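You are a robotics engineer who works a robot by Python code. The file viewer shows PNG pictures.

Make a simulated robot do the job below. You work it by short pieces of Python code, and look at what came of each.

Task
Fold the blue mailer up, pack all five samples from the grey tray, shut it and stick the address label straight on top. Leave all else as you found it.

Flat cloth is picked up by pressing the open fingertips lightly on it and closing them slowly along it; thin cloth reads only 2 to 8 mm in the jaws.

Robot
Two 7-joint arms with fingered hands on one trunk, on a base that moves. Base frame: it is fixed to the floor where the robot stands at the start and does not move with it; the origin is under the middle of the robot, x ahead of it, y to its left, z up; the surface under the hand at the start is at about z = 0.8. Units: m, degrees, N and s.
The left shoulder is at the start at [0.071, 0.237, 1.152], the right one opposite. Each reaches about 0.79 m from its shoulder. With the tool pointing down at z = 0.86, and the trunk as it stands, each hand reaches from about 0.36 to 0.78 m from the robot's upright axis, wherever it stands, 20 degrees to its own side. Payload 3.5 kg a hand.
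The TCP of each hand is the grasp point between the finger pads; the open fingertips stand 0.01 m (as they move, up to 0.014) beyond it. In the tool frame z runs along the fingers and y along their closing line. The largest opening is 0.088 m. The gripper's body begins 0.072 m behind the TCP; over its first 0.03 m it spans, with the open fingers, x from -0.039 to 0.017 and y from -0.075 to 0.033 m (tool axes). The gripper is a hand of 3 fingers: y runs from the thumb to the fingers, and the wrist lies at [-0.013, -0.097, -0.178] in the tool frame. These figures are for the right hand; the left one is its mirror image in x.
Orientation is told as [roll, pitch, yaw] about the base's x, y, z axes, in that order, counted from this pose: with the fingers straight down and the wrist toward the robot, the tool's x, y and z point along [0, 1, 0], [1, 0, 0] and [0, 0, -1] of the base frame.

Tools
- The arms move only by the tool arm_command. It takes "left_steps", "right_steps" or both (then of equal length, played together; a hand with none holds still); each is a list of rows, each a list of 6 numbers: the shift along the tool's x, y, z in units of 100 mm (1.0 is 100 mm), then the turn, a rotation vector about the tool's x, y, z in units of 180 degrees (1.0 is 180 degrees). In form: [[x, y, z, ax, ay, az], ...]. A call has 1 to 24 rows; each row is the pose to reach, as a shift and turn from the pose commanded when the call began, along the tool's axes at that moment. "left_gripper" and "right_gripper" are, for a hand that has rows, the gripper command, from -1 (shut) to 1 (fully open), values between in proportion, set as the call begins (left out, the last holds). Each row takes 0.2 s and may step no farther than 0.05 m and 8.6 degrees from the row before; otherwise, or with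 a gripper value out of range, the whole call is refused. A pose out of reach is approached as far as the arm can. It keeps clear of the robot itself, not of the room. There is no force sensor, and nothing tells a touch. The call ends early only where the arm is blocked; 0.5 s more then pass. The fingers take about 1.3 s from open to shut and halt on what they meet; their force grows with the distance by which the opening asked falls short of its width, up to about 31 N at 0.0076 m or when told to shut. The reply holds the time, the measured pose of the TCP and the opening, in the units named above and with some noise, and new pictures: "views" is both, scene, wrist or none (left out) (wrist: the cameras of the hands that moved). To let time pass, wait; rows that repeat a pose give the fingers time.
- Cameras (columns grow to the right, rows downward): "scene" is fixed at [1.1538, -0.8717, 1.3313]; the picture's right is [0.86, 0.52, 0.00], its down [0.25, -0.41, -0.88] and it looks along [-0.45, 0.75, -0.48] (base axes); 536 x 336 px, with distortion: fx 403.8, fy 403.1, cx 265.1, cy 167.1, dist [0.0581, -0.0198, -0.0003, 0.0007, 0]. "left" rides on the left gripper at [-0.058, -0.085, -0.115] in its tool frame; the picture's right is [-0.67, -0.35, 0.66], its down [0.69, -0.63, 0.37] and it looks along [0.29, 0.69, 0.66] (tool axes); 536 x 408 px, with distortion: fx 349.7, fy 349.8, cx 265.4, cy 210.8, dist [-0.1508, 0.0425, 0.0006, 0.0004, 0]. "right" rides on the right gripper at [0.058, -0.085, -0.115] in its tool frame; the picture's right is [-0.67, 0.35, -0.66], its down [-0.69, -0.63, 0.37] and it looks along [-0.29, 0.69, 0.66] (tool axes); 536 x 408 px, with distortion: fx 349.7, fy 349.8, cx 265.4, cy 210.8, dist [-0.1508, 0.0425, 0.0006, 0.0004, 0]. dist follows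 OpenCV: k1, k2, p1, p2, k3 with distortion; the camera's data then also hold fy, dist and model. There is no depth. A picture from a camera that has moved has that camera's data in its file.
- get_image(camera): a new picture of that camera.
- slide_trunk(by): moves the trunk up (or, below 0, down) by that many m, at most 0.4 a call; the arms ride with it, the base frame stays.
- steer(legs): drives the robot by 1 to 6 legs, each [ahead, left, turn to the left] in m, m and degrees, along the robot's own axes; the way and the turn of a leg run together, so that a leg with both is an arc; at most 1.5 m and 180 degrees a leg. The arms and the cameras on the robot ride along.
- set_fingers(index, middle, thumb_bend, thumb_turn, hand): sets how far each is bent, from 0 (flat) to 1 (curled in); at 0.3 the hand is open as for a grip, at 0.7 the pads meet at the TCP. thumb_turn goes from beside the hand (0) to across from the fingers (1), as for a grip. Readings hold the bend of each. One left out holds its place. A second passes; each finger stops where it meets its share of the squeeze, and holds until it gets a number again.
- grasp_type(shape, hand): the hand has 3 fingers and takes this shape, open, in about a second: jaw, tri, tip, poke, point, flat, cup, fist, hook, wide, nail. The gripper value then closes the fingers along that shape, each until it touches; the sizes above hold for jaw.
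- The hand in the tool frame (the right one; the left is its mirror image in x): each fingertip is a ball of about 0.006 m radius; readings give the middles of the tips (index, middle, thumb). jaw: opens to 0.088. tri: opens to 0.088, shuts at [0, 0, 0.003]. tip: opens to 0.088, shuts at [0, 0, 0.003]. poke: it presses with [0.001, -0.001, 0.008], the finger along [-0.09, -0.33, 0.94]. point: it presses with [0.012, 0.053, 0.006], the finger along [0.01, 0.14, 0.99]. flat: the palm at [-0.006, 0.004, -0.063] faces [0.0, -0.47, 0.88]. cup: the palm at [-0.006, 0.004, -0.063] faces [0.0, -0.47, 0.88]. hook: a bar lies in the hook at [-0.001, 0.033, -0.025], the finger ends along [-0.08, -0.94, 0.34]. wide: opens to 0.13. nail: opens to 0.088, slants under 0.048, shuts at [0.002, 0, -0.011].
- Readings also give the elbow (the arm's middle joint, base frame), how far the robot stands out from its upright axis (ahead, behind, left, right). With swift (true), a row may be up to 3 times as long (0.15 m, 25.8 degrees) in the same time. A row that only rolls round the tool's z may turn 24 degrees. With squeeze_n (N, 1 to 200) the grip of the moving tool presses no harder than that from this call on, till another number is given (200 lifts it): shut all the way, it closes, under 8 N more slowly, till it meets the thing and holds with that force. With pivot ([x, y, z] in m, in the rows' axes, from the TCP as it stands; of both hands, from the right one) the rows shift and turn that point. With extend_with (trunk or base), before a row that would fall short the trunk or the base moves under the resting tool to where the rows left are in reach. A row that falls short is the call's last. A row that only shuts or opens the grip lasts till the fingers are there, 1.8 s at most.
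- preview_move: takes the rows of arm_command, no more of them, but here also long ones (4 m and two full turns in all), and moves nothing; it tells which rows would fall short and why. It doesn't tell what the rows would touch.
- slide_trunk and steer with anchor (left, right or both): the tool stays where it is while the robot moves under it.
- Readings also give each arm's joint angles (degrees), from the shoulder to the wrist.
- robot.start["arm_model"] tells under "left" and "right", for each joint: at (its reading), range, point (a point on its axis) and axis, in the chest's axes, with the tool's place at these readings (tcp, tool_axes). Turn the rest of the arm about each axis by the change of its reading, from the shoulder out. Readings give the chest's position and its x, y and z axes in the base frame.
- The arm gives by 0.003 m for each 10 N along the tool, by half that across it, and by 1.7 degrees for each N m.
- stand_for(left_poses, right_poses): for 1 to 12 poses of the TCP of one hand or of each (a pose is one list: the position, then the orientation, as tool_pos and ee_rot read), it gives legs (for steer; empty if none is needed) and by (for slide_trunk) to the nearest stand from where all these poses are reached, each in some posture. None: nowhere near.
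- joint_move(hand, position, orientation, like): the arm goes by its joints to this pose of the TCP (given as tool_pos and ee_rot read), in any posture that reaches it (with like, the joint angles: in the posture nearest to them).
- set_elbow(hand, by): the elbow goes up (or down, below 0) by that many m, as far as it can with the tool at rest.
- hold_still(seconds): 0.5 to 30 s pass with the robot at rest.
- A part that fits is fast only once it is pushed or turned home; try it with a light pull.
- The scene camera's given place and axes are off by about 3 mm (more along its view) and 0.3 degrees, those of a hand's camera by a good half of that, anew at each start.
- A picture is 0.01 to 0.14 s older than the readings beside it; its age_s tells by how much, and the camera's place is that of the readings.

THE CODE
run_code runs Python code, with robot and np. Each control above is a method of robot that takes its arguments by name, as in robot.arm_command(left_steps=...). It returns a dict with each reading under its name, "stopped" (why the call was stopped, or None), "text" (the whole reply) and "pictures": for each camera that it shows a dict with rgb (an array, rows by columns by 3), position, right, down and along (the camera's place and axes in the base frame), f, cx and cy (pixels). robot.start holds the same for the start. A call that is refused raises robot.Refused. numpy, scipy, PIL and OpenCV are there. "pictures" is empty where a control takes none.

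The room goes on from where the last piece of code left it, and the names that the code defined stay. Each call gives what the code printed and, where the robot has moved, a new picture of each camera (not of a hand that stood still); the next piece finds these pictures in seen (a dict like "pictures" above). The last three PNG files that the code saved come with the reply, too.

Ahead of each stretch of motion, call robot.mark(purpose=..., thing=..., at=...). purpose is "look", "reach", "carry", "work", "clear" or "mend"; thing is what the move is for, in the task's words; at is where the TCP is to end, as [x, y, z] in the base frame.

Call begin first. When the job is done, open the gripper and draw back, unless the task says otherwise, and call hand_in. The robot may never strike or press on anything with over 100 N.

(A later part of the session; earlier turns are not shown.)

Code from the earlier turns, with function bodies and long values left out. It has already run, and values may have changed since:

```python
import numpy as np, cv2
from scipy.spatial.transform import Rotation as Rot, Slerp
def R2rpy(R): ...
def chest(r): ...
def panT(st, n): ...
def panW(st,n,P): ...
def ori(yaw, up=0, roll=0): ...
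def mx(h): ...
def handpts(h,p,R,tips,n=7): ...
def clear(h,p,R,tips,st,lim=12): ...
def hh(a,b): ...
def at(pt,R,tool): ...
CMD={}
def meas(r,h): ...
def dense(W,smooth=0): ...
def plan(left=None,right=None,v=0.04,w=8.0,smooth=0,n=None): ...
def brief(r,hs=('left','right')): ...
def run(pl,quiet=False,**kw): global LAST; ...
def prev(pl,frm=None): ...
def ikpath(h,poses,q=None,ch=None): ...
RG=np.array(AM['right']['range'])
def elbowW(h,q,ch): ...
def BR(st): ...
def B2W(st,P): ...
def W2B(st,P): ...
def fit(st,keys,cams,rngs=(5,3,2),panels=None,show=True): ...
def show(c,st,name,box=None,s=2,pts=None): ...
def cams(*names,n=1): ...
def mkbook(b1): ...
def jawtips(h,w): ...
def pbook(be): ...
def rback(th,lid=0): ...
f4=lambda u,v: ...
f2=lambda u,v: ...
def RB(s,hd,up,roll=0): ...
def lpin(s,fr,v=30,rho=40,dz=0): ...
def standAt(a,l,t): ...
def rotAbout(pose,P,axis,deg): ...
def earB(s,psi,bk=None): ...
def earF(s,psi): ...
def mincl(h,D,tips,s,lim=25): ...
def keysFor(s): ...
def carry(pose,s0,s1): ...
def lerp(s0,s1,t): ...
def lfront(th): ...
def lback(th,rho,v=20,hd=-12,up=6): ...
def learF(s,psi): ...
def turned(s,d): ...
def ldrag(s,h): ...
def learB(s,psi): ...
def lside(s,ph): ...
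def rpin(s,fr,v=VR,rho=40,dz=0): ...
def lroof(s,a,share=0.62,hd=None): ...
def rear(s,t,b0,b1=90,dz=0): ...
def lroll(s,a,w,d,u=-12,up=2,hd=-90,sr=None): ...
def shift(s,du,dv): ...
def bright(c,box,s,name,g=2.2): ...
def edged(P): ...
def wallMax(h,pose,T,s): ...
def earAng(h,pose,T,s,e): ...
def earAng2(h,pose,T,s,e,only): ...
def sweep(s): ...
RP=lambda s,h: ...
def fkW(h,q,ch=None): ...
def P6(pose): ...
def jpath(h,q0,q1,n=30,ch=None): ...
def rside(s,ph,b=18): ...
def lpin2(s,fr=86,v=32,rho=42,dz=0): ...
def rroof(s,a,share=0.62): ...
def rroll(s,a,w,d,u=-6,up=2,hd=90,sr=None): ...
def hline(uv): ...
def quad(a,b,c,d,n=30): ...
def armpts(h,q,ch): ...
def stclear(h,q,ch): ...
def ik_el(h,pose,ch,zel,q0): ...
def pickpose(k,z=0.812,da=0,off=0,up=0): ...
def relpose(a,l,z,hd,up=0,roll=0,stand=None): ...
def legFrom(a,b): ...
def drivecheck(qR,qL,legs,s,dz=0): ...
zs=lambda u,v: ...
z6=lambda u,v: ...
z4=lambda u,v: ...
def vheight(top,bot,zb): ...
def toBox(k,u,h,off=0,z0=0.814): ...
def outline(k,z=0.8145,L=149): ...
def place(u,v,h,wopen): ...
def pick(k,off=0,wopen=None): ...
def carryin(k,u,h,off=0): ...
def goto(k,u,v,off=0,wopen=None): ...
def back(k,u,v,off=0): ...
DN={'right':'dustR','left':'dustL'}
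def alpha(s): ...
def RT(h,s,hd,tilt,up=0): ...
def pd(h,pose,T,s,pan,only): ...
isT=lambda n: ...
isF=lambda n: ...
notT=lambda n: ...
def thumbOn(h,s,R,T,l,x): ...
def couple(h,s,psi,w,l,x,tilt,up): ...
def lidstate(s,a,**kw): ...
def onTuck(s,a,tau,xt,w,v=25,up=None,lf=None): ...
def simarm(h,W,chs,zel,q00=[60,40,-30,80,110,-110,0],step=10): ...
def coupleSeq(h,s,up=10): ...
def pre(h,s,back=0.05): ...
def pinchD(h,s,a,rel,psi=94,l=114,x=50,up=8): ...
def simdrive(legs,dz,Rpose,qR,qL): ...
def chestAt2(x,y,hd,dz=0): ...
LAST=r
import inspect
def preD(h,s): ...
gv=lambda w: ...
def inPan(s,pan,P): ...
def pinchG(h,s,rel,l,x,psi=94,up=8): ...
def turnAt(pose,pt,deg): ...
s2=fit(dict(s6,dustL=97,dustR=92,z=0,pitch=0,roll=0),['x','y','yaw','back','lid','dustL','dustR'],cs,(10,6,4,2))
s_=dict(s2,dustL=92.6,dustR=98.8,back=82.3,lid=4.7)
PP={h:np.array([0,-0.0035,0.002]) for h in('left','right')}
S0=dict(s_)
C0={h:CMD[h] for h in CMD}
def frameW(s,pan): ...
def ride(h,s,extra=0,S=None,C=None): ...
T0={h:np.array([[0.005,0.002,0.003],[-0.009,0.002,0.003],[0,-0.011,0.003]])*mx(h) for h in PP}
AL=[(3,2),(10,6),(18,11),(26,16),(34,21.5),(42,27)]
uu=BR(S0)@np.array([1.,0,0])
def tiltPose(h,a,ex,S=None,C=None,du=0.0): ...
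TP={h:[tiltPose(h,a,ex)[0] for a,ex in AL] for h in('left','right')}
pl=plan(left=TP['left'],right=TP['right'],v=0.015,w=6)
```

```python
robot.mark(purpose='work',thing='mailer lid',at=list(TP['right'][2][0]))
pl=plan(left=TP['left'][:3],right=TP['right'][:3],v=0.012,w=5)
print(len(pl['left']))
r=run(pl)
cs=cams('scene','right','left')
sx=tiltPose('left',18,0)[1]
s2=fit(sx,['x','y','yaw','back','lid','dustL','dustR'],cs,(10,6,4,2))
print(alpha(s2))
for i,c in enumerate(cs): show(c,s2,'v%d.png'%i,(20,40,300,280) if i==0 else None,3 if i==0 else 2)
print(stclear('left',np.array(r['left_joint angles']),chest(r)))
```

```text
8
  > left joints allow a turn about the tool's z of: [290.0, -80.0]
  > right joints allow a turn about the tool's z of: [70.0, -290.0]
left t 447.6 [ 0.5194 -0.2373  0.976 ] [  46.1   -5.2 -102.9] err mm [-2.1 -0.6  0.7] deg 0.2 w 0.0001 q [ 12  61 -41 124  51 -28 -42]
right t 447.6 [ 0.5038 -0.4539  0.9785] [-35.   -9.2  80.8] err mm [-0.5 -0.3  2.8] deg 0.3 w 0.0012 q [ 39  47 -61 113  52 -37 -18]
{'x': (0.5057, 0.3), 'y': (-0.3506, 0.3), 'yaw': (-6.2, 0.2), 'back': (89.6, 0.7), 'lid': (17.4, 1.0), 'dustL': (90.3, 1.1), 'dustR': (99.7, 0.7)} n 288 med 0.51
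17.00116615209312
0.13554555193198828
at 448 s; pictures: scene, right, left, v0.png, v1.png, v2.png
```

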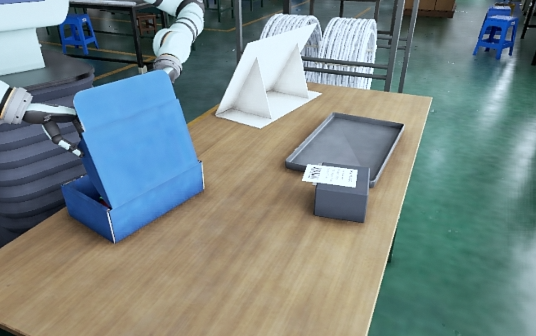

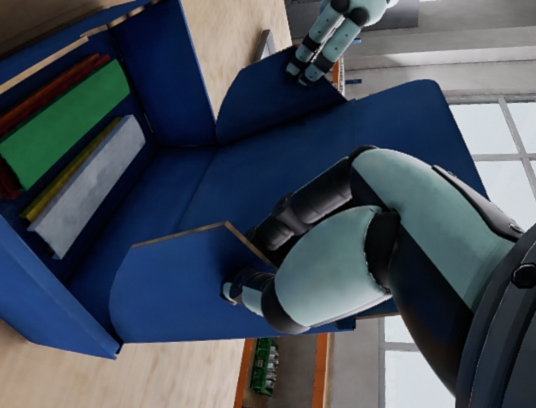

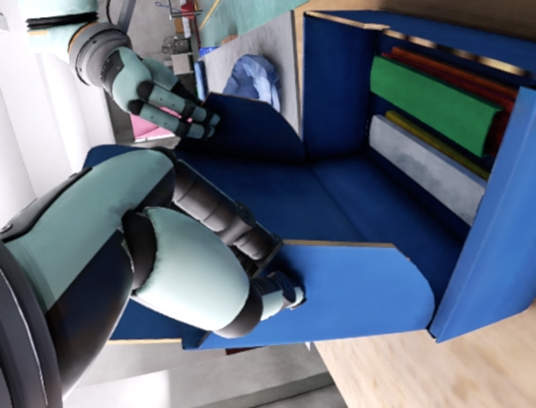

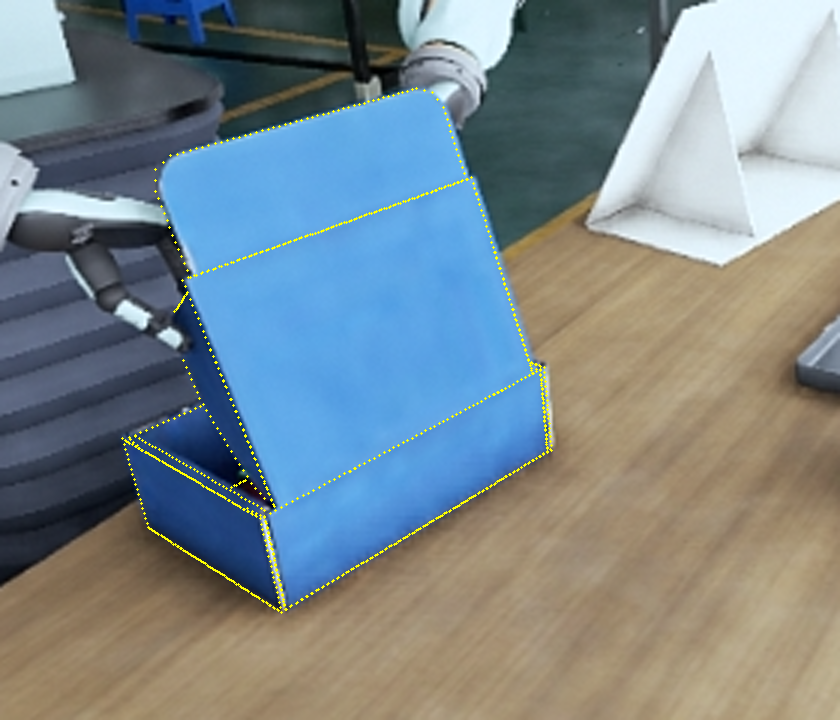

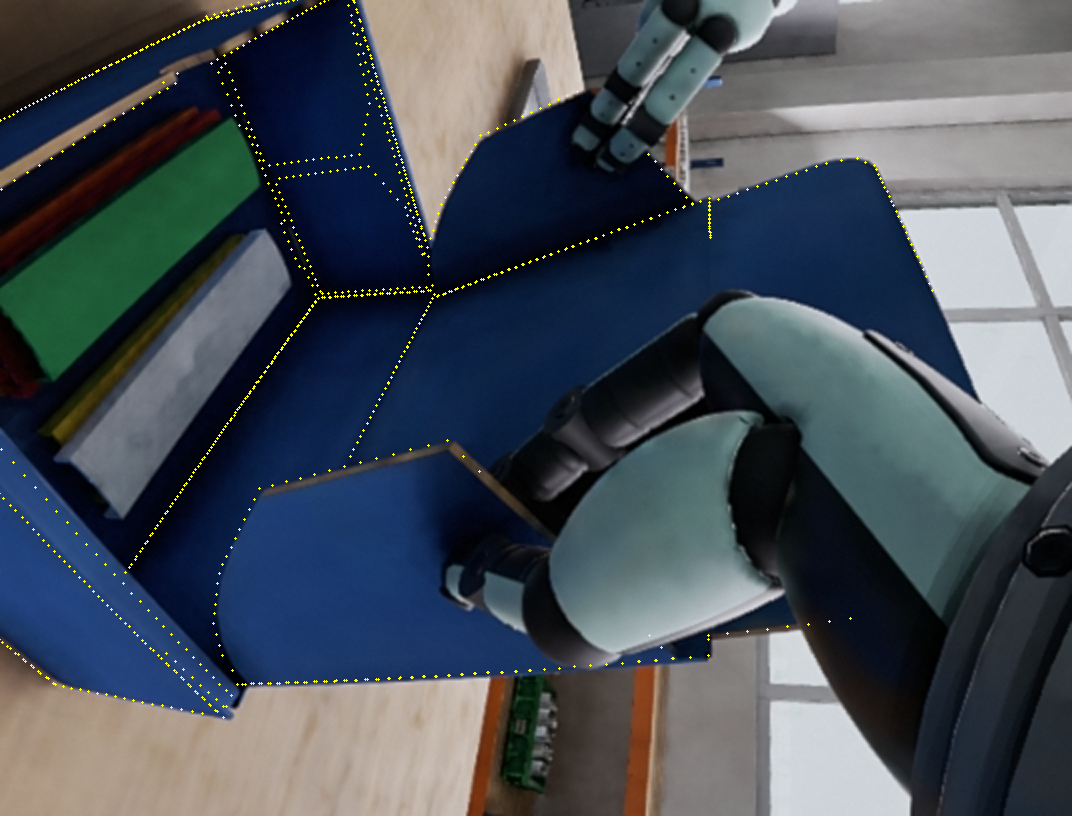

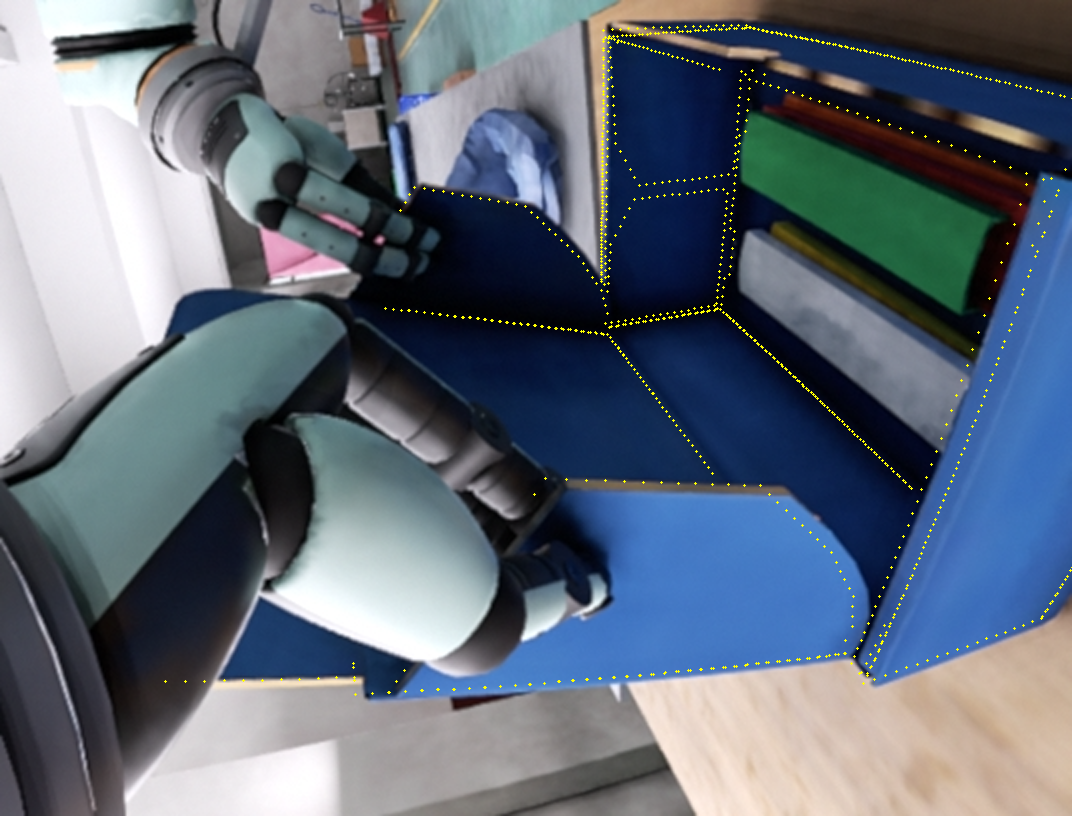

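```python
for h in PP:
    p,R=meas(LAST,h); F=inPan(s2,DN[h],p+R@PP[h]); print(h,np.round([F[0]-155,abs(F[1])-114,F[2]],1))
S0=dict(s2); C0={h:CMD[h] for h in CMD}
vv=BR(S0)@np.array([0,1.,0])
def tp2(h,a,ex,dv):
    s=dict(S0,lid=a+90-S0['back']); p,R=ride(h,s,ex if h=='left' else 0); return (p+dv*vv,R)
AL=[(20,1.5),(26,5),(34,10.5),(42,16)]
TP={h:[tp2(h,a,ex,-0.0038 if h=='left' else -0.001) for a,ex in AL] for h in('left','right')}
robot.mark(purpose='work',thing='mailer lid',at=list(TP['right'][-1][0]))
pl=plan(left=TP['left'],right=TP['right'],v=0.012,w=5)
print(len(pl['left']))
r=run(pl)
cs=cams('scene','right','left')
sx=dict(S0,lid=42+90-S0['back'],dustL=95,dustR=98)
s2=fit(sx,['x','y','yaw','back','lid','dustL','dustR'],cs,(10,6,4,2))
print(alpha(s2))
for i,c in enumerate(cs): show(c,s2,'v%d.png'%i,(20,40,300,280) if i==0 else None,3 if i==0 else 2)
print(stclear('left',np.array(r['left_joint angles']),chest(r)))
for h in PP:
    p,R=meas(LAST,h); F=inPan(s2,DN[h],p+R@PP[h]); print(h,np.round([F[0]-155,abs(F[1])-114,F[2]],1))
```

```text
left [114.6  44.8  -3.5]
right [114.5  38.4   1.4]
10
  > left joints allow a turn about the tool's z of: [290.0, -360.0]
  > right joints allow a turn about the tool's z of: [70.0, -230.0]
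left t 450.2 [ 0.4856 -0.2386  0.9333] [  86.9    0.3 -104.6] err mm [-1.5 -1.8  0. ] deg 0.3 w 0.0001 q [-14  39 -34 109   2  16 -76]
right t 450.2 [ 0.4676 -0.4525  0.9392] [-60.7  -9.8  85.1] err mm [-1.9 -1.6  2.2] deg 0.1 w 0.0013 q [ 11  39 -52 113   9 -17 -32]
{'x': (0.5075, 0.3), 'y': (-0.3514, 0.4), 'yaw': (-6.6, 0.1), 'back': (90.2, 0.5), 'lid': (42.0, 0.7), 'dustL': (92.6, 0.8), 'dustR': (98.4, 0.9)} n 241 med 0.45
42.19430912280674
0.18840069987806574
left [115.7  45.1  -0.7]
right [114.8  37.9   0.2]
at 450 s; pictures: scene, right, left, v0.png, v1.png, v2.png
```

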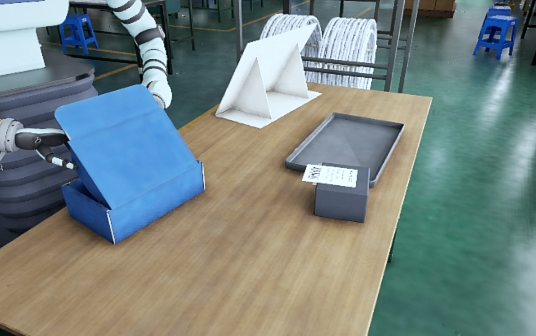

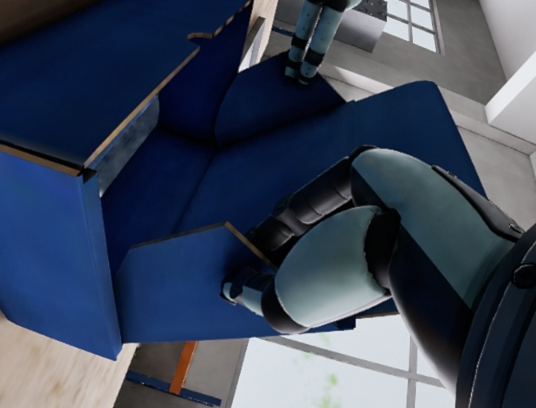

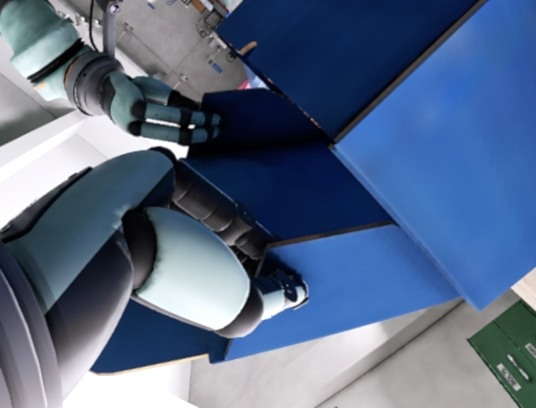

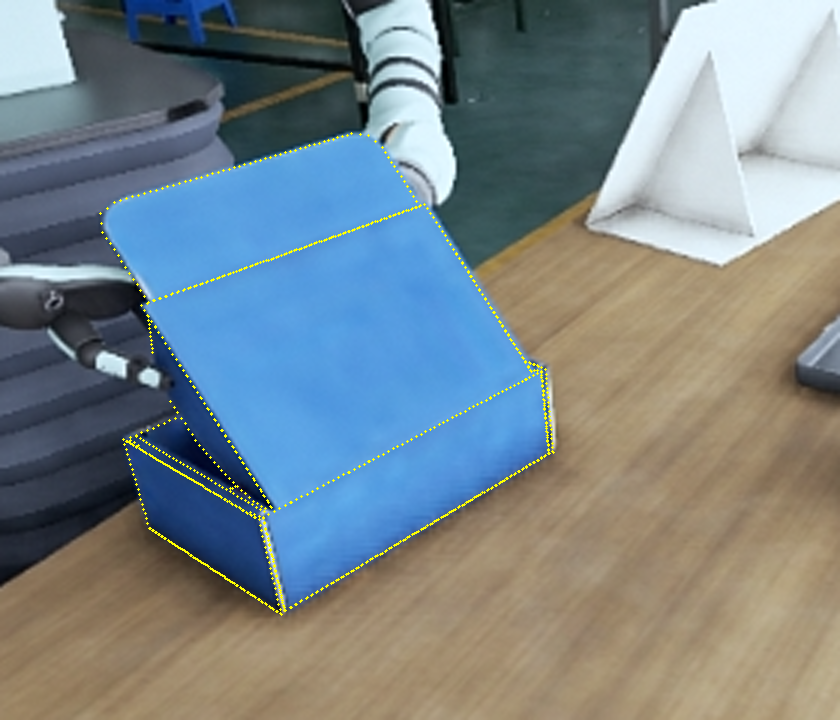

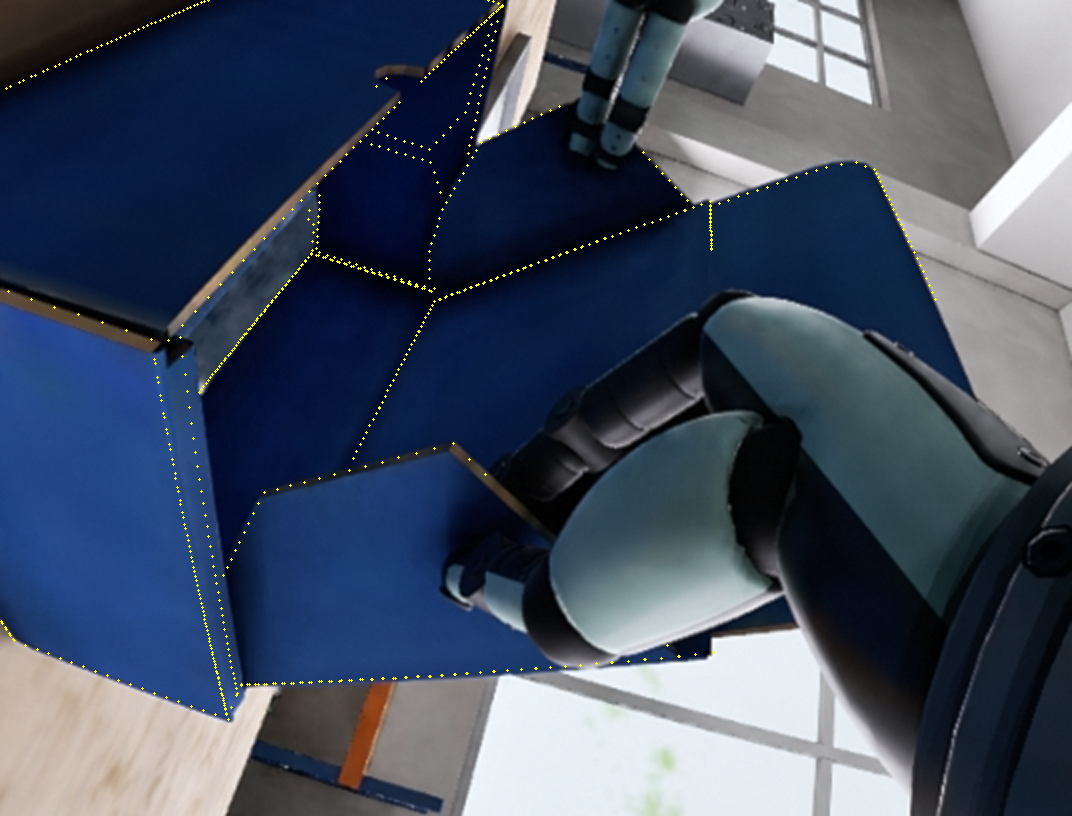

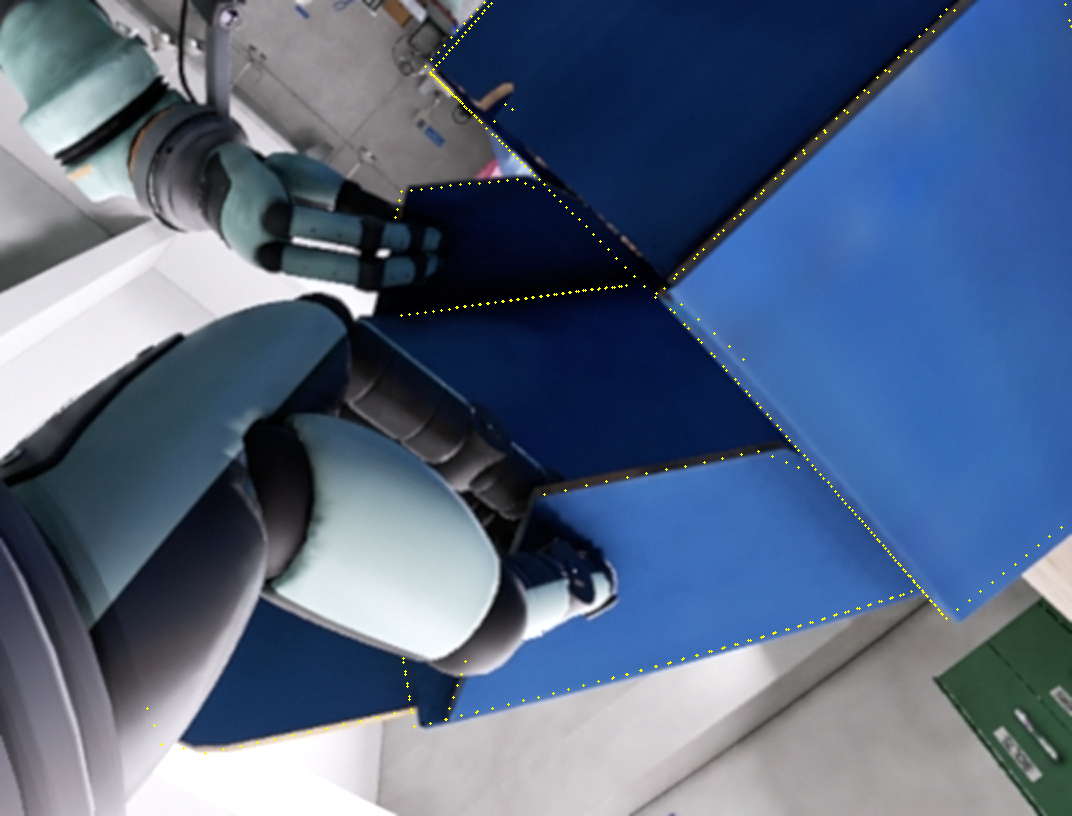

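```python
s_=dict(s2)
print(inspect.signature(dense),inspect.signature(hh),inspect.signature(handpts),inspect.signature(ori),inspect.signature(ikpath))
def onTuck(s,a,tau,xt,w,v=25,up=None,hd=0):
    s=dict(s,lid=a+90-s['back'],tuck=tau,dustL=91,dustR=91); T=jawtips('right',w); th=panW(s,'tuck',(311+xt,v,-7.5))
    if up is None:
        for up in np.arange(60,-40,-0.5):
            pose=at(th,RB(s,hd,up),T[2])
            if pd('right',pose,T,s,'lid',isF)[0]<0.2: break
    return at(th,RB(s,hd,up),T[2]),s,up,T
Lp=meas(LAST,'left')
def hhd(pr,Tr,pl_,Tl):
    A,ra,na=handpts('right',*pr,Tr); B,rb,nb=handpts('left',*pl_,Tl)
    D=np.linalg.norm(A[:,None]-B[None],axis=2)-ra[:,None]-rb[None]; i,j=np.unravel_index(D.argmin(),D.shape); return round(D[i,j]*1000),na[i],nb[j]
for v in (25,45,60):
    P_=[]
    for tau in (0,20,40,55,68,75):
        pose,s,up,T=onTuck(s_,42,tau,50,0.06,v); P_.append(pose)
        c=clear('right',*pose,T,s,12)
        print(v,tau,up,np.round(W2B(s_,pose[0])),hhd(pose,T,Lp,T0['left']),{k:(round(x[0],1),x[1]) for k,x in c.items()},'Ltuck',round(pd('left',Lp,T0['left'],s,'tuck',lambda n:True)[0],1),'fingers l',np.round(inPan(s,'lid',pose[0]+T[0]@pose[1].T)[0]-155))
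    for q,e in ikpath('right',P_): print(np.round(q),round(e,4))
```

```text
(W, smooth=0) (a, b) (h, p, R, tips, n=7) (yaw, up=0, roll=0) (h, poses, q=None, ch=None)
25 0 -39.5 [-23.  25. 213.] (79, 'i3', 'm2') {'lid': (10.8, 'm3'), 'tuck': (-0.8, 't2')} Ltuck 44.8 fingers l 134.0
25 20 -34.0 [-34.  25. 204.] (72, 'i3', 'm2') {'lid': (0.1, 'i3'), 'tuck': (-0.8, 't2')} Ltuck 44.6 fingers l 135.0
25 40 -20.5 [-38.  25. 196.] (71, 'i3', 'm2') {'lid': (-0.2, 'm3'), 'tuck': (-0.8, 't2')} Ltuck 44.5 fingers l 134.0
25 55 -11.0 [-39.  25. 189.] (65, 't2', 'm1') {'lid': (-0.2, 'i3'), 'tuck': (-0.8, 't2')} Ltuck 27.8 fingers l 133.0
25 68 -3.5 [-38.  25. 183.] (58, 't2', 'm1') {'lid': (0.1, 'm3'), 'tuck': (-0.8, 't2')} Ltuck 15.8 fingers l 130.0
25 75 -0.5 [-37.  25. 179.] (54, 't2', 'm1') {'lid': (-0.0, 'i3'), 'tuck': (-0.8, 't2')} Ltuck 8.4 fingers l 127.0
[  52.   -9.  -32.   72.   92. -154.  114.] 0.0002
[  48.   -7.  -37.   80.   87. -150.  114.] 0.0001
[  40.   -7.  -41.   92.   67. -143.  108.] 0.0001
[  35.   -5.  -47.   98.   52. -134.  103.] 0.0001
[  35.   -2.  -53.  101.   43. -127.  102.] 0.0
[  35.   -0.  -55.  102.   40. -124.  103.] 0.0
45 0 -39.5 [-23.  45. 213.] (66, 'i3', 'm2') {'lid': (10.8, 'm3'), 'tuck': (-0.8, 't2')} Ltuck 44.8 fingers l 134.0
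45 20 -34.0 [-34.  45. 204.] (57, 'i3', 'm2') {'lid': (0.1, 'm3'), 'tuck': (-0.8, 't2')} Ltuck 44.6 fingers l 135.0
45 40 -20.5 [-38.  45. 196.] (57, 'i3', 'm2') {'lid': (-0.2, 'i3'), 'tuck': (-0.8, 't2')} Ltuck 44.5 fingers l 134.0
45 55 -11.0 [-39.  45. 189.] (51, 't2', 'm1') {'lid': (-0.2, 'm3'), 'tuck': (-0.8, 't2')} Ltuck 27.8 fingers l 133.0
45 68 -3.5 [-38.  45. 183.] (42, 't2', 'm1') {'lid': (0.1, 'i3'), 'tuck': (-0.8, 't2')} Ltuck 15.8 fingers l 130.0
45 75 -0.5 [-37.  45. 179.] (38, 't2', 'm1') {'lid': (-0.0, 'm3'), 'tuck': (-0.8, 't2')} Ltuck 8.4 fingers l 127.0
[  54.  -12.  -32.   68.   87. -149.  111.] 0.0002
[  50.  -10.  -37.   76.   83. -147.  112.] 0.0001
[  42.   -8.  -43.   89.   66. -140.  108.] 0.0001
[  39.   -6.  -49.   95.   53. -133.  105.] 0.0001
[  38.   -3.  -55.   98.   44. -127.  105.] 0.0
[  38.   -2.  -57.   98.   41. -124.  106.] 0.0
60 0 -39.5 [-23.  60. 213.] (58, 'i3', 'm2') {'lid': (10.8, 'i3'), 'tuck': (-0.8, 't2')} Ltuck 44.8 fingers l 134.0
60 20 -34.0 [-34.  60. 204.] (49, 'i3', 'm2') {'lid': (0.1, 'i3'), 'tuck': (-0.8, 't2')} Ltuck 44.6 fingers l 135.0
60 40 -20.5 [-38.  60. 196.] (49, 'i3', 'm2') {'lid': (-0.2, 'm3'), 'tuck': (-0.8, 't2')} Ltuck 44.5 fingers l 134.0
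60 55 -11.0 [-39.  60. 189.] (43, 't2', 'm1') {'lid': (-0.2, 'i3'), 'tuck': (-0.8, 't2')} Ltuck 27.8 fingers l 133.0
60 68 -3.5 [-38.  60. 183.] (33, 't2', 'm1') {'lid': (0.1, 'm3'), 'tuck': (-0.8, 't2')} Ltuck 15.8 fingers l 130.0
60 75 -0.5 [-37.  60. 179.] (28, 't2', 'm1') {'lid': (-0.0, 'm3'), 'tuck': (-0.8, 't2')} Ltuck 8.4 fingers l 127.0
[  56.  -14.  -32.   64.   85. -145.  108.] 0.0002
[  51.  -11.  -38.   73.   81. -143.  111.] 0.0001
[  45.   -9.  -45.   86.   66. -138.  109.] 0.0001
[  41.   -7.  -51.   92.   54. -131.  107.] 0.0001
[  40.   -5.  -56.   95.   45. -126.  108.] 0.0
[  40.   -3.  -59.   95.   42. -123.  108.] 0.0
at 450 s; pictures: none, as the robot has not moved
```

```python
from scipy.spatial.transform import Slerp
VT=45; WT=0.06; TT=jawtips('right',WT)
sT=dict(s_,dustR=89)
E1=[]
for tau,up in((0,-18),(20,-17),(40,-14),(55,-10),(68,-3.5)):
    pose,s,up,T=onTuck(s_,42,tau,50,WT,VT,up); E1.append(pose)
    c=clear('right',*pose,T,s,15); print(tau,np.round(W2B(s_,pose[0])),{k:(round(x[0],1),x[1]) for k,x in c.items()})
p0,R0=CMD['right']; print(np.round(W2B(s_,p0)),np.round(BR(s_).T@R0,2))
sl=Slerp([0,1],Rot.from_matrix([R0,E1[0][1]])); print(np.degrees(Rot.from_matrix(E1[0][1]@R0.T).magnitude()))
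def kf(uvh,t): return (B2W(s_,uvh),sl(t).as_matrix())
K1=(p0-0.040*R0[:,2],R0)
path=[(p0,R0),K1,kf((-100,-140,190),0.15),kf((-95,-140,245),0.4),kf((-55,-70,275),0.7),kf((-22,25,262),0.95),(E1[0][0]+np.array([0,0,0.012]),E1[0][1])]
def densify(W,n=8):
    out=[]
    for a,b in zip(W[:-1],W[1:]):
        s2_=Slerp([0,1],Rot.from_matrix([a[1],b[1]]))
        for t in np.linspace(0,1,n,endpoint=False): out.append((a[0]+(b[0]-a[0])*t,s2_(t).as_matrix()))
    return out+[W[-1]]
D=densify(path)
for i in range(0,len(D),2):
    c=clear('right',*D[i],TT,sT,25); print(i,np.round(W2B(s_,D[i][0])),{k:(round(x[0],1),x[1]) for k,x in c.items()})
for q,e in ikpath('right',D[::4]): print(np.round(q),round(e,4))
```

```text
0 [-17.  45. 226.] {'tuck': (-0.8, 't2')}
20 [-30.  45. 214.] {'tuck': (-0.8, 't2')}
40 [-38.  45. 200.] {'lid': (6.9, 'm3'), 'tuck': (-0.8, 't2')}
55 [-39.  45. 190.] {'lid': (0.8, 'i3'), 'tuck': (-0.8, 't2')}
68 [-38.  45. 183.] {'lid': (0.1, 'i3'), 'tuck': (-0.8, 't2')}
[ -26. -103.  135.] [[-0.49 -0.03  0.87]
 [ 0.13  0.99  0.11]
 [-0.86  0.17 -0.48]]
112.20540740914912
0 [ -26. -103.  135.] {'lid': (17.8, 'm3'), 'dustR': (13.2, 't1')}
2 [ -35. -104.  140.] {'lid': (21.0, 'm3'), 'dustR': (16.4, 't2')}
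4 [ -44. -105.  145.] {'lid': (24.2, 'm3'), 'dustR': (17.9, 't2')}
6 [ -52. -106.  150.] {'dustR': (19.6, 't2')}
8 [ -61. -108.  154.] {'dustR': (23.5, 't2')}
10 [ -71. -116.  163.] {}
12 [ -81. -124.  172.] {}
14 [ -90. -132.  181.] {}
16 [-100. -140.  190.] {}
18 [ -99. -140.  204.] {'tuck': (11.4, 'm2')}
20 [ -97. -140.  217.] {'tuck': (0.3, 'm2')}
22 [ -96. -140.  231.] {'tuck': (3.6, 'i3')}
24 [ -95. -140.  245.] {'tuck': (4.5, 'i3')}
26 [ -85. -123.  253.] {'tuck': (8.2, 'i3')}
28 [ -75. -105.  260.] {'tuck': (21.9, 'i3')}
30 [-65. -87. 267.] {}
32 [-55. -70. 275.] {}
34 [-47. -46. 272.] {'tuck': (21.3, 't2')}
36 [-38. -23. 269.] {'tuck': (18.7, 't2')}
38 [-30.   1. 265.] {'tuck': (18.4, 't2')}
40 [-22.  25. 262.] {'tuck': (20.7, 't2')}
42 [-21.  30. 256.] {'tuck': (16.8, 't2')}
44 [-20.  35. 250.] {'tuck': (13.6, 't2')}
46 [-19.  40. 244.] {'tuck': (10.8, 't2')}
48 [-17.  45. 238.] {'tuck': (8.0, 't2')}
[ 12.  38. -52. 112.   9. -17. -32.] 0.0
[  9.  40. -51. 116.   9. -19. -32.] 0.0
[  6.  41. -51. 121.   9. -21. -32.] 0.0
[ -0.  41. -46. 129.  11. -31. -26.] 0.0
[ -6.  40. -41. 137.  14. -42. -20.] 0.0001
[-16.  10. -27. 142.  31. -70. -34.] 0.0002
[-14.  -7. -25. 142.  28. -94. -24.] 0.0222
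[  -1.  -14.  -31.  137.   21. -114.    5.] 0.0001
[  16.  -16.  -31.  126.   32. -138.   42.] 0.0002
[  28.  -16.  -32.  112.   48. -152.   76.] 0.0004
[  51.   -2.  -44.   96.   82. -151.  117.] 0.0002
[  51.   -4.  -43.   93.   78. -147.  116.] 0.0001
[  51.   -6.  -43.   89.   75. -143.  114.] 0.0001
at 450 s; pictures: none, as the robot has not moved
```

```python
K1=(p0-0.030*R0[:,2],R0)
pre=(E1[0][0]+B2W(s_,(6,0,12))-B2W(s_,(0,0,0)),E1[0][1])
path=[(p0,R0),K1,kf((-62,-150,165),0.08),kf((-40,-172,205),0.3),kf((-12,-140,245),0.58),kf((-2,-60,255),0.84),kf((-6,15,250),0.97),pre]
D=densify(path,6)
for i in range(0,len(D),2):
    c=clear('right',*D[i],TT,sT,25); print(i,np.round(W2B(s_,D[i][0])),{k:(round(x[0],1),x[1]) for k,x in c.items()})
for q,e in ikpath('right',D[::3]): print(np.round(q),round(e,4))
pl=plan(right=path[1:],v=0.035,w=8.3,smooth=1)
print(len(pl['right'])); print(prev(pl))
```

```text
0 [ -26. -103.  135.] {'lid': (17.8, 'm3'), 'dustR': (13.2, 't1')}
2 [ -35. -104.  140.] {'lid': (21.0, 'm3'), 'dustR': (16.4, 't2')}
4 [ -44. -105.  145.] {'lid': (24.2, 'm3'), 'dustR': (17.9, 't2')}
6 [ -52. -106.  150.] {'dustR': (19.6, 't2')}
8 [ -56. -121.  155.] {'lid': (24.9, 'm3'), 'dustR': (24.1, 'm3')}
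10 [ -59. -135.  160.] {'lid': (22.5, 'm3'), 'tuck': (22.4, 'm3'), 'dustR': (15.7, 'm3')}
12 [ -62. -150.  165.] {'lid': (21.0, 'm3'), 'tuck': (19.9, 'm2'), 'dustR': (16.5, 'm3')}
14 [ -55. -157.  178.] {'lid': (10.8, 'm3'), 'tuck': (2.0, 'm1'), 'dustR': (15.3, 'm3')}
16 [ -47. -165.  192.] {'lid': (12.6, 'i3'), 'tuck': (2.7, 'i1'), 'dustR': (16.8, 'i3')}
18 [ -40. -172.  205.] {'lid': (23.2, 'i3'), 'tuck': (14.3, 'i1')}
20 [ -31. -161.  218.] {}
22 [ -21. -151.  232.] {}
24 [ -12. -140.  245.] {}
26 [  -9. -113.  248.] {'tuck': (24.4, 't2')}
28 [ -5. -87. 252.] {'tuck': (20.7, 't2')}
30 [ -2. -60. 255.] {}
32 [ -3. -35. 253.] {}
34 [ -5. -10. 252.] {'tuck': (24.5, 't2')}
36 [ -6.  15. 250.] {'tuck': (23.8, 't2')}
38 [ -8.  25. 246.] {'tuck': (20.0, 't2')}
40 [-10.  35. 242.] {'tuck': (16.2, 't2')}
42 [-11.  45. 238.] {'tuck': (12.4, 't2')}
[ 12.  38. -52. 112.   9. -17. -32.] 0.0
[ 10.  39. -51. 115.   9. -18. -32.] 0.0
[  8.  40. -51. 119.   9. -20. -32.] 0.0
[  5.  43. -48. 122.  11. -23. -29.] 0.0
[  2.  45. -44. 126.  14. -26. -25.] 0.0
[  2.  40. -38. 130.  21. -43. -16.] 0.0001
[  4.  35. -33. 133.  29. -62.  -4.] 0.0001
[ 10.  22. -30. 132.  34. -89.  12.] 0.0
[  17.    8.  -26.  128.   40. -113.   28.] 0.0
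[  23.   -5.  -25.  119.   39. -129.   44.] 0.0002
[  29.  -14.  -23.  108.   42. -142.   62.] 0.0001
[  33.  -17.  -24.  101.   45. -146.   76.] 0.0002
[  46.   -7.  -36.   93.   71. -149.  107.] 0.0002
[  48.   -7.  -38.   90.   71. -146.  109.] 0.0001
[  50.   -8.  -40.   87.   71. -143.  111.] 0.0001
17
every row is in reach
right fingertips at the last pose, as now bent (base frame): [[0.503, -0.301, 1.038], [0.501, -0.313, 1.038], [0.494, -0.304, 1.042]]
at 450 s; pictures: scene
```

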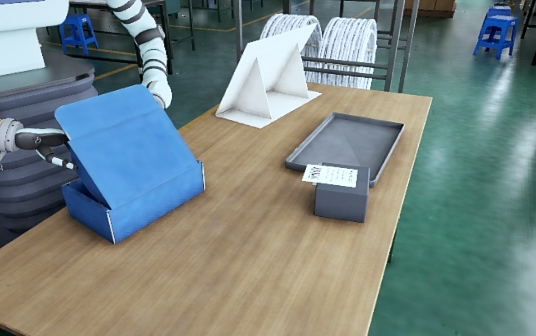

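```python
path=[(p0,R0),K1,kf((-64,-168,163),0.08),kf((-42,-190,203),0.3),kf((-12,-148,245),0.58),kf((-2,-60,255),0.84),kf((-6,15,250),0.97),pre]
pl=plan(right=path[1:],v=0.035,w=8.3,smooth=1)
D=densify([CMD['right']]+pl['right'],3)
print(len(pl['right']),mincl('right',D,TT,sT,25))
for i in range(0,len(D),3):
    c=clear('right',*D[i],TT,sT,18); print(i,np.round(W2B(s_,D[i][0])),{k:(round(x[0],1),x[1]) for k,x in c.items()})
print(prev(pl))
```

```text
17 {'lid': (17.8, 'm3', 0), 'dustR': (12.6, 'm3', 7), 'tuck': (12.4, 't2', 51)}
0 [ -26. -103.  135.] {'lid': (17.8, 'm3'), 'dustR': (13.2, 't1')}
3 [ -44. -105.  145.] {}
6 [ -57. -132.  155.] {'dustR': (16.1, 'm3')}
9 [ -64. -165.  162.] {}
12 [ -57. -175.  176.] {'tuck': (16.1, 'm1')}
15 [ -50. -182.  189.] {}
18 [ -42. -190.  202.] {}
21 [ -34. -179.  214.] {}
24 [ -26. -168.  225.] {}
27 [ -19. -157.  236.] {}
30 [ -12. -144.  245.] {}
33 [  -9. -119.  248.] {}
36 [ -6. -94. 251.] {}
39 [ -3. -69. 254.] {}
42 [ -3. -37. 253.] {}
45 [ -5.  -3. 251.] {}
48 [ -9.  31. 243.] {'tuck': (17.8, 't2')}
51 [-11.  45. 238.] {'tuck': (12.4, 't2')}
every row is in reach
right fingertips at the last pose, as now bent (base frame): [[0.503, -0.301, 1.038], [0.501, -0.313, 1.038], [0.494, -0.304, 1.042]]
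at 450 s; pictures: scene
```

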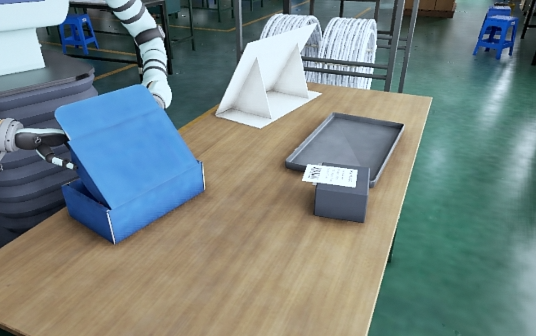

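```python
robot.mark(purpose='reach',thing='tuck flap of the mailer lid',at=list(pre[0]))
pl['right']=[CMD['right']]+pl['right']
r=run(pl,right_gripper=gv(WT))
cs=cams('scene','right','left')
s2=fit(dict(s_,dustR=89),['x','y','yaw','back','lid','dustL','dustR'],cs,(10,6,4,2))
print(alpha(s2))
for i,c in enumerate(cs): show(c,s2,'v%d.png'%i,(20,40,300,280) if i==0 else None,3 if i==0 else 2)
```

```text
> right joints allow a turn about the tool's z of: [0.0, -140.0]
right t 455.6 [ 0.5007 -0.306   1.0427] [-0.1 17.7 -6.8] err mm [-0.7 -0.6  3.4] deg 97.0 w 0.0626 q [  48  -10  -39   88   70 -147  111]
{'x': (0.5067, 0.7), 'y': (-0.3532, 0.5), 'yaw': (-6.7, 0.2), 'back': (89.7, 0.7), 'lid': (42.0, 0.9), 'dustL': (89.4, 0.9), 'dustR': (87.2, 0.8)} n 164 med 0.4
41.6586912554435
at 456 s; pictures: scene, right, v0.png, v1.png, v2.png
```

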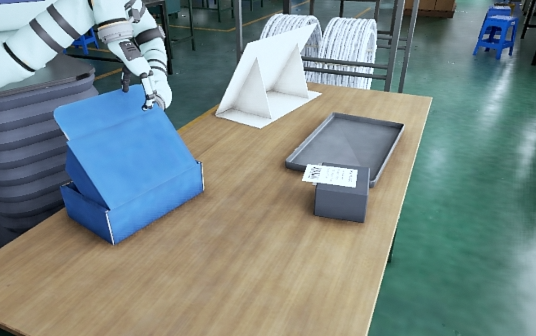

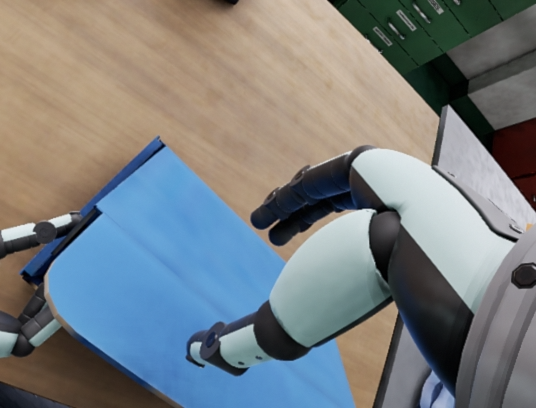

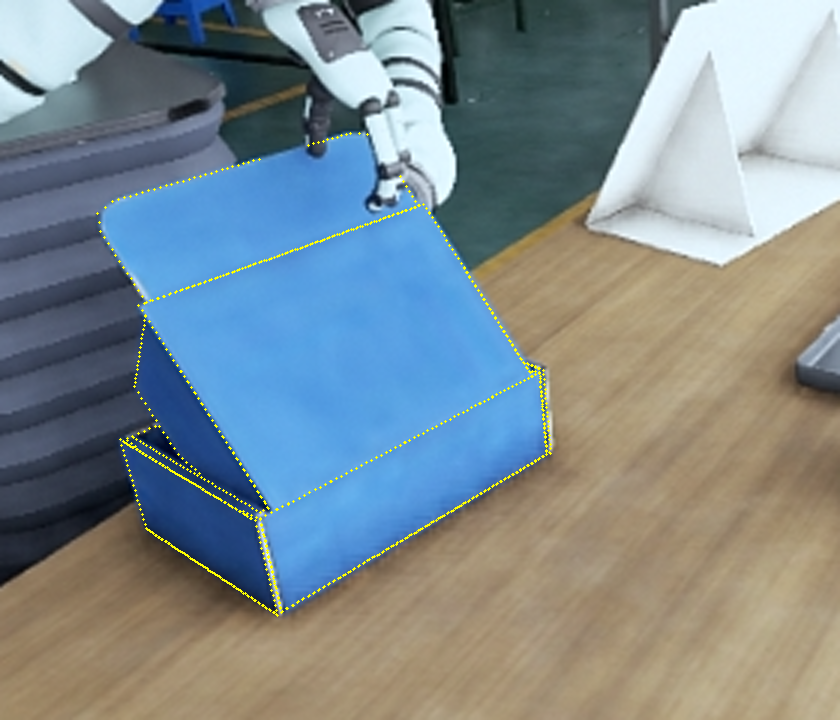

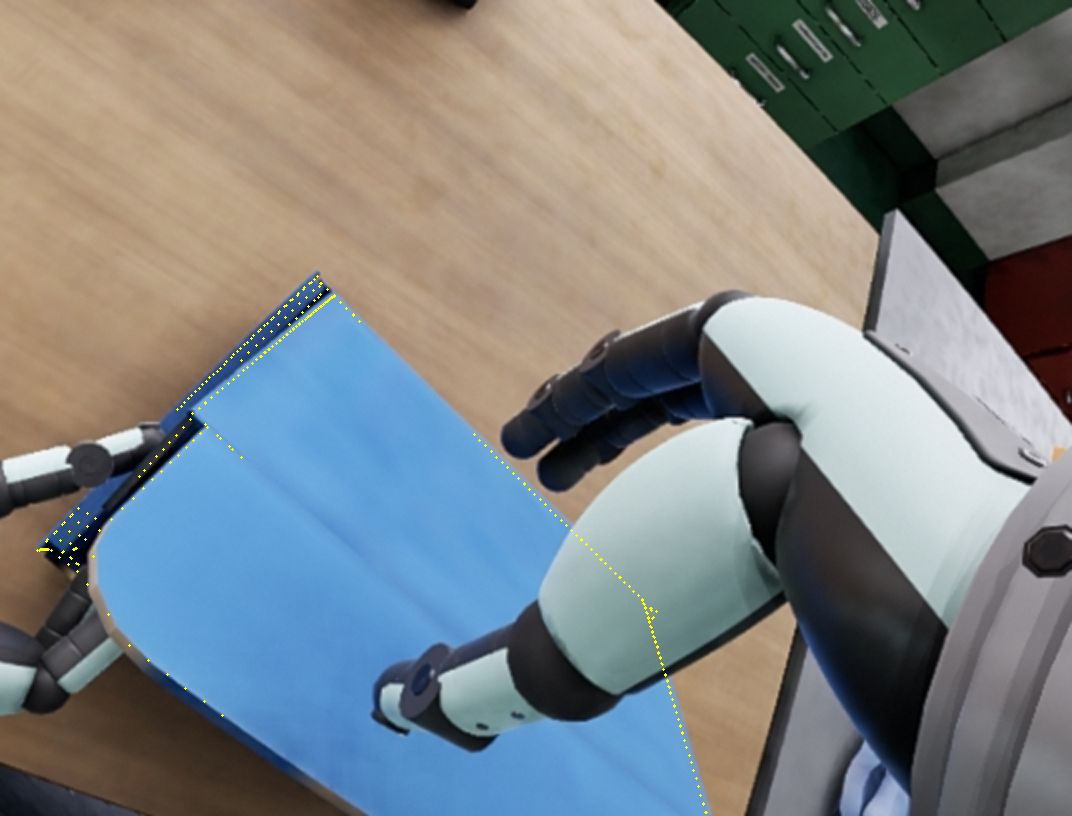

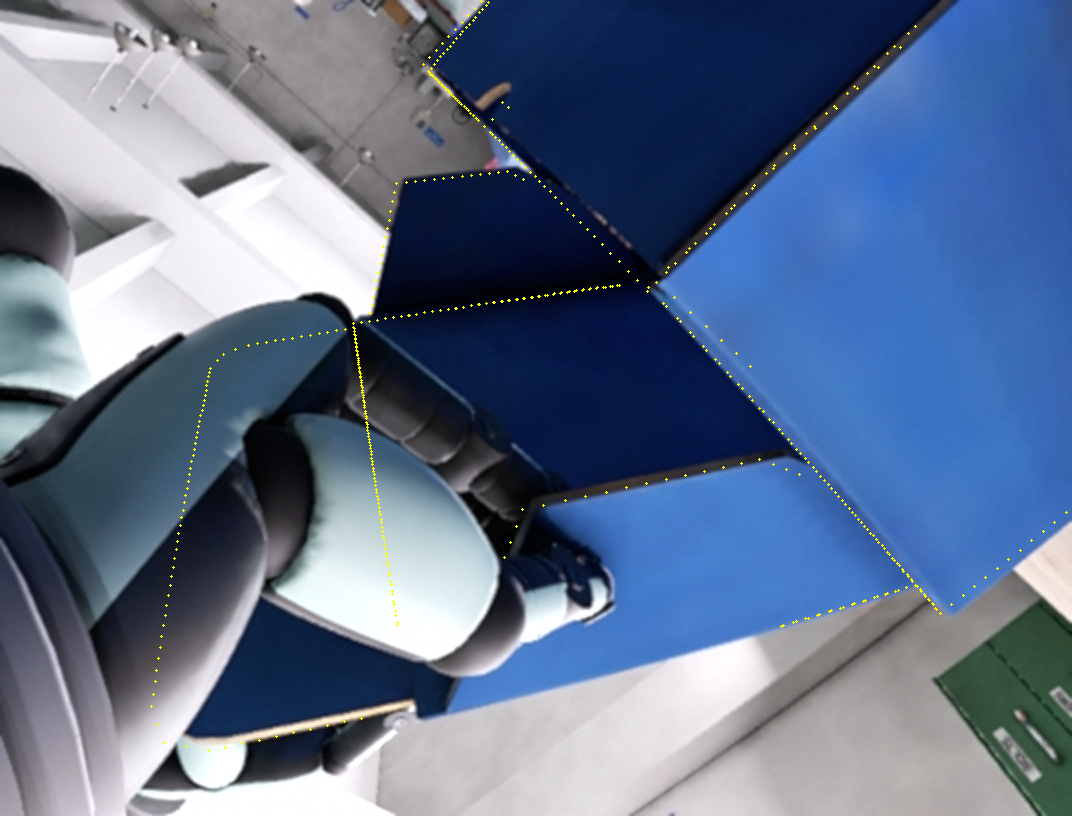

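```python
print(np.round(CMD['right'][1],3),np.round(R2rpy(CMD['right'][1]),1),np.linalg.det(CMD['right'][1]))
print(np.round(meas(LAST,'right')[1],3)); print(np.round(pre[1],3)); print(LAST['text'])
print(np.round(CMD['left'][1]@CMD['left'][1].T,6))
import dis
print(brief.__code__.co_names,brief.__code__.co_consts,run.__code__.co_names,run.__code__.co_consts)
```

```text
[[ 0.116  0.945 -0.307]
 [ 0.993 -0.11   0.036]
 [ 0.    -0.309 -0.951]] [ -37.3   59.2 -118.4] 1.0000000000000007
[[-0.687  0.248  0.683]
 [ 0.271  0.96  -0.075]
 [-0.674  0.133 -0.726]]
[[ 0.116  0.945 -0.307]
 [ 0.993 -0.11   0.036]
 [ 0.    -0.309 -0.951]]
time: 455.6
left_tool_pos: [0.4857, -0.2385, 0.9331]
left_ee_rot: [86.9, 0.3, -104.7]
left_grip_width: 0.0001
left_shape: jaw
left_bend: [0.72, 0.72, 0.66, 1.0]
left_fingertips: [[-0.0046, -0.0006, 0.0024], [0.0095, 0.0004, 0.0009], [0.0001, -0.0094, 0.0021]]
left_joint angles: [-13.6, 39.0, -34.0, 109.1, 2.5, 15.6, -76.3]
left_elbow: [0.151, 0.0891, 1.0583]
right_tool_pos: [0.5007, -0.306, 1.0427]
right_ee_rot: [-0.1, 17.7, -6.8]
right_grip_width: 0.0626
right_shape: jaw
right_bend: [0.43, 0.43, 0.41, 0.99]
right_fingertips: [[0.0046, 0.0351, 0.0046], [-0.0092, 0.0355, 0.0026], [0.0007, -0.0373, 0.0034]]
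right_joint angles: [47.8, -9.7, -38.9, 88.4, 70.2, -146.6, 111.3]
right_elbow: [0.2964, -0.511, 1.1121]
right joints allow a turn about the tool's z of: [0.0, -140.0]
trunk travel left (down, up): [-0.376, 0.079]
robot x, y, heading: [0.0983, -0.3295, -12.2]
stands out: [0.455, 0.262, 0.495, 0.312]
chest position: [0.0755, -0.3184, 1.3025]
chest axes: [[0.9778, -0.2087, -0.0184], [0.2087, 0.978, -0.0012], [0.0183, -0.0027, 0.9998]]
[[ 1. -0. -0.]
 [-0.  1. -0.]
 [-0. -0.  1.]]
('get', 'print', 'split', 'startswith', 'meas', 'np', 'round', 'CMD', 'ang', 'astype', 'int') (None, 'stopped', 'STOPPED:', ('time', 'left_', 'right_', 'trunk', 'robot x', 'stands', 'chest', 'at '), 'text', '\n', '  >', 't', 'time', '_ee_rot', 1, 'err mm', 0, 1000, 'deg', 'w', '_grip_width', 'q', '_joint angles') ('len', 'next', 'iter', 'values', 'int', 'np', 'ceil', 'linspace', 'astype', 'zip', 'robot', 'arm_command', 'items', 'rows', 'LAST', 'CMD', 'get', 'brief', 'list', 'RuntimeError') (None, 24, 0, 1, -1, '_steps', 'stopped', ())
at 456 s; pictures: none, as the robot has not moved
```

```python
Rstart=R0.copy()
R0=np.array([[0,1,0],[1,0,0],[0,0,-1.]])
print(np.round(R2rpy(CMD['right'][1]),1),np.round(meas(LAST,'right')[1],3))
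import types
def allnames(co):
    out=set()
    for ins in dis.get_instructions(co):
        if ins.opname=='LOAD_GLOBAL': out.add(ins.argval)
    for k in co.co_consts:
        if isinstance(k,types.CodeType): out|=allnames(k)
    return out
use={}
for nm_,f_ in list(globals().items()):
    if isinstance(f_,types.FunctionType) and f_.__globals__ is globals():
        for g_ in allnames(f_.__code__):
            if g_ in globals() and not callable(globals()[g_]) and not isinstance(globals()[g_],types.ModuleType): use.setdefault(g_,[]).append(nm_)
for k in sorted(use): print(k,use[k][:8])
```

```text
[-0.  18.  -6.6] [[ 0.118  0.946 -0.302]
 [ 0.993 -0.113  0.034]
 [-0.002 -0.304 -0.953]]
AM ['fk', 'ik']
C0 ['ride']
CAPN ['handpts']
CH_REL ['chestAt', 'chestAt2']
CMD ['sync', 'plan', 'rows', 'brief', 'run', 'resync', 'carryin']
CS ['preD']
CT ['bw']
CURL ['edge_on']
DC ['cc']
DN ['thumbOn', 'couple', 'coupleSeq', 'pinchD', 'pinchG']
FE ['fit']
FL0 ['earB', 'rback', 'earF']
FLATL ['lbook']
FT ['rside', 'rroof']
FTL ['keysFor', 'lside', 'lroof']
GL ['lfw']
LAST ['tipsT', 'ikpath', 'emu', 'legTo', 'handsNow', 'fkW', 'relpose', 'drivecheck']
MID ['frontpath', 'fr_pose']
OP ['rside', 'rroof']
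OPL ['lside', 'lroof']
PAN ['panT', 'boxlines', 'clear', 'freeedges', 'visible', 'fit', 'vlines', 'armclear']
PP ['ride', 'pbook']
R0 ['rpy2R', 'R2rpy', 'ori']
RG ['margin', 'ik_sw', 'ik_el']
S0 ['ride', 'tiltPose', 'tp2']
SG ['RT', 'thumbOn', 'pinchD', 'preD', 'pinchG']
SH ['learF', 'learB', 'ldrag']
SHUTL ['lb']
SHm ['keysFor', 'learF', 'learB']
SM ['pickpose', 'toBox', 'outline']
STT ['stclear', 'drivecheck', 'simdrive']
SW ['sweep']
T40 ['lfront', 'lback']
T50 ['drivecheck']
TE ['sweep', 'drivecheck', 'simdrive']
TH ['B2W', 'W2B', 'clear', 'earAng', 'earAng2', 'pd']
TIP ['RP', 'lpin', 'rear', 'rpin', 'lpin2', 'pinchD', 'pinchG']
Tt ['bw', 'edge_on']
VP ['pbook']
WC ['coupleSeq']
WD ['outline', 'pick', 'carryin']
ZG ['pick', 'carryin', 'goto']
ZT ['B2W', 'W2B', 'clear']
ch ['chk']
cr ['vheight']
cs ['hline']
h0 ['standAt']
hd_ ['hline']
hold ['turned']
pf ['edge_x']
rng ['aim']
robot ['grab', 'run', 'prev', 'ptips', 'place', 'carryin', 'goto', 'chestAt0']
s_ ['toBox', 'place', 'back', 'simdrive', 'kf']
seen ['seenC']
st ['fr_pose', 'lfw', 'lbook', 'pbook', 'rback', 'lfront', 'lback']
uu ['tiltPose']
vv ['tp2']
x0 ['standAt']
x_ ['hline']
y0 ['standAt']
y_ ['hline']
at 456 s; pictures: none, as the robot has not moved
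```

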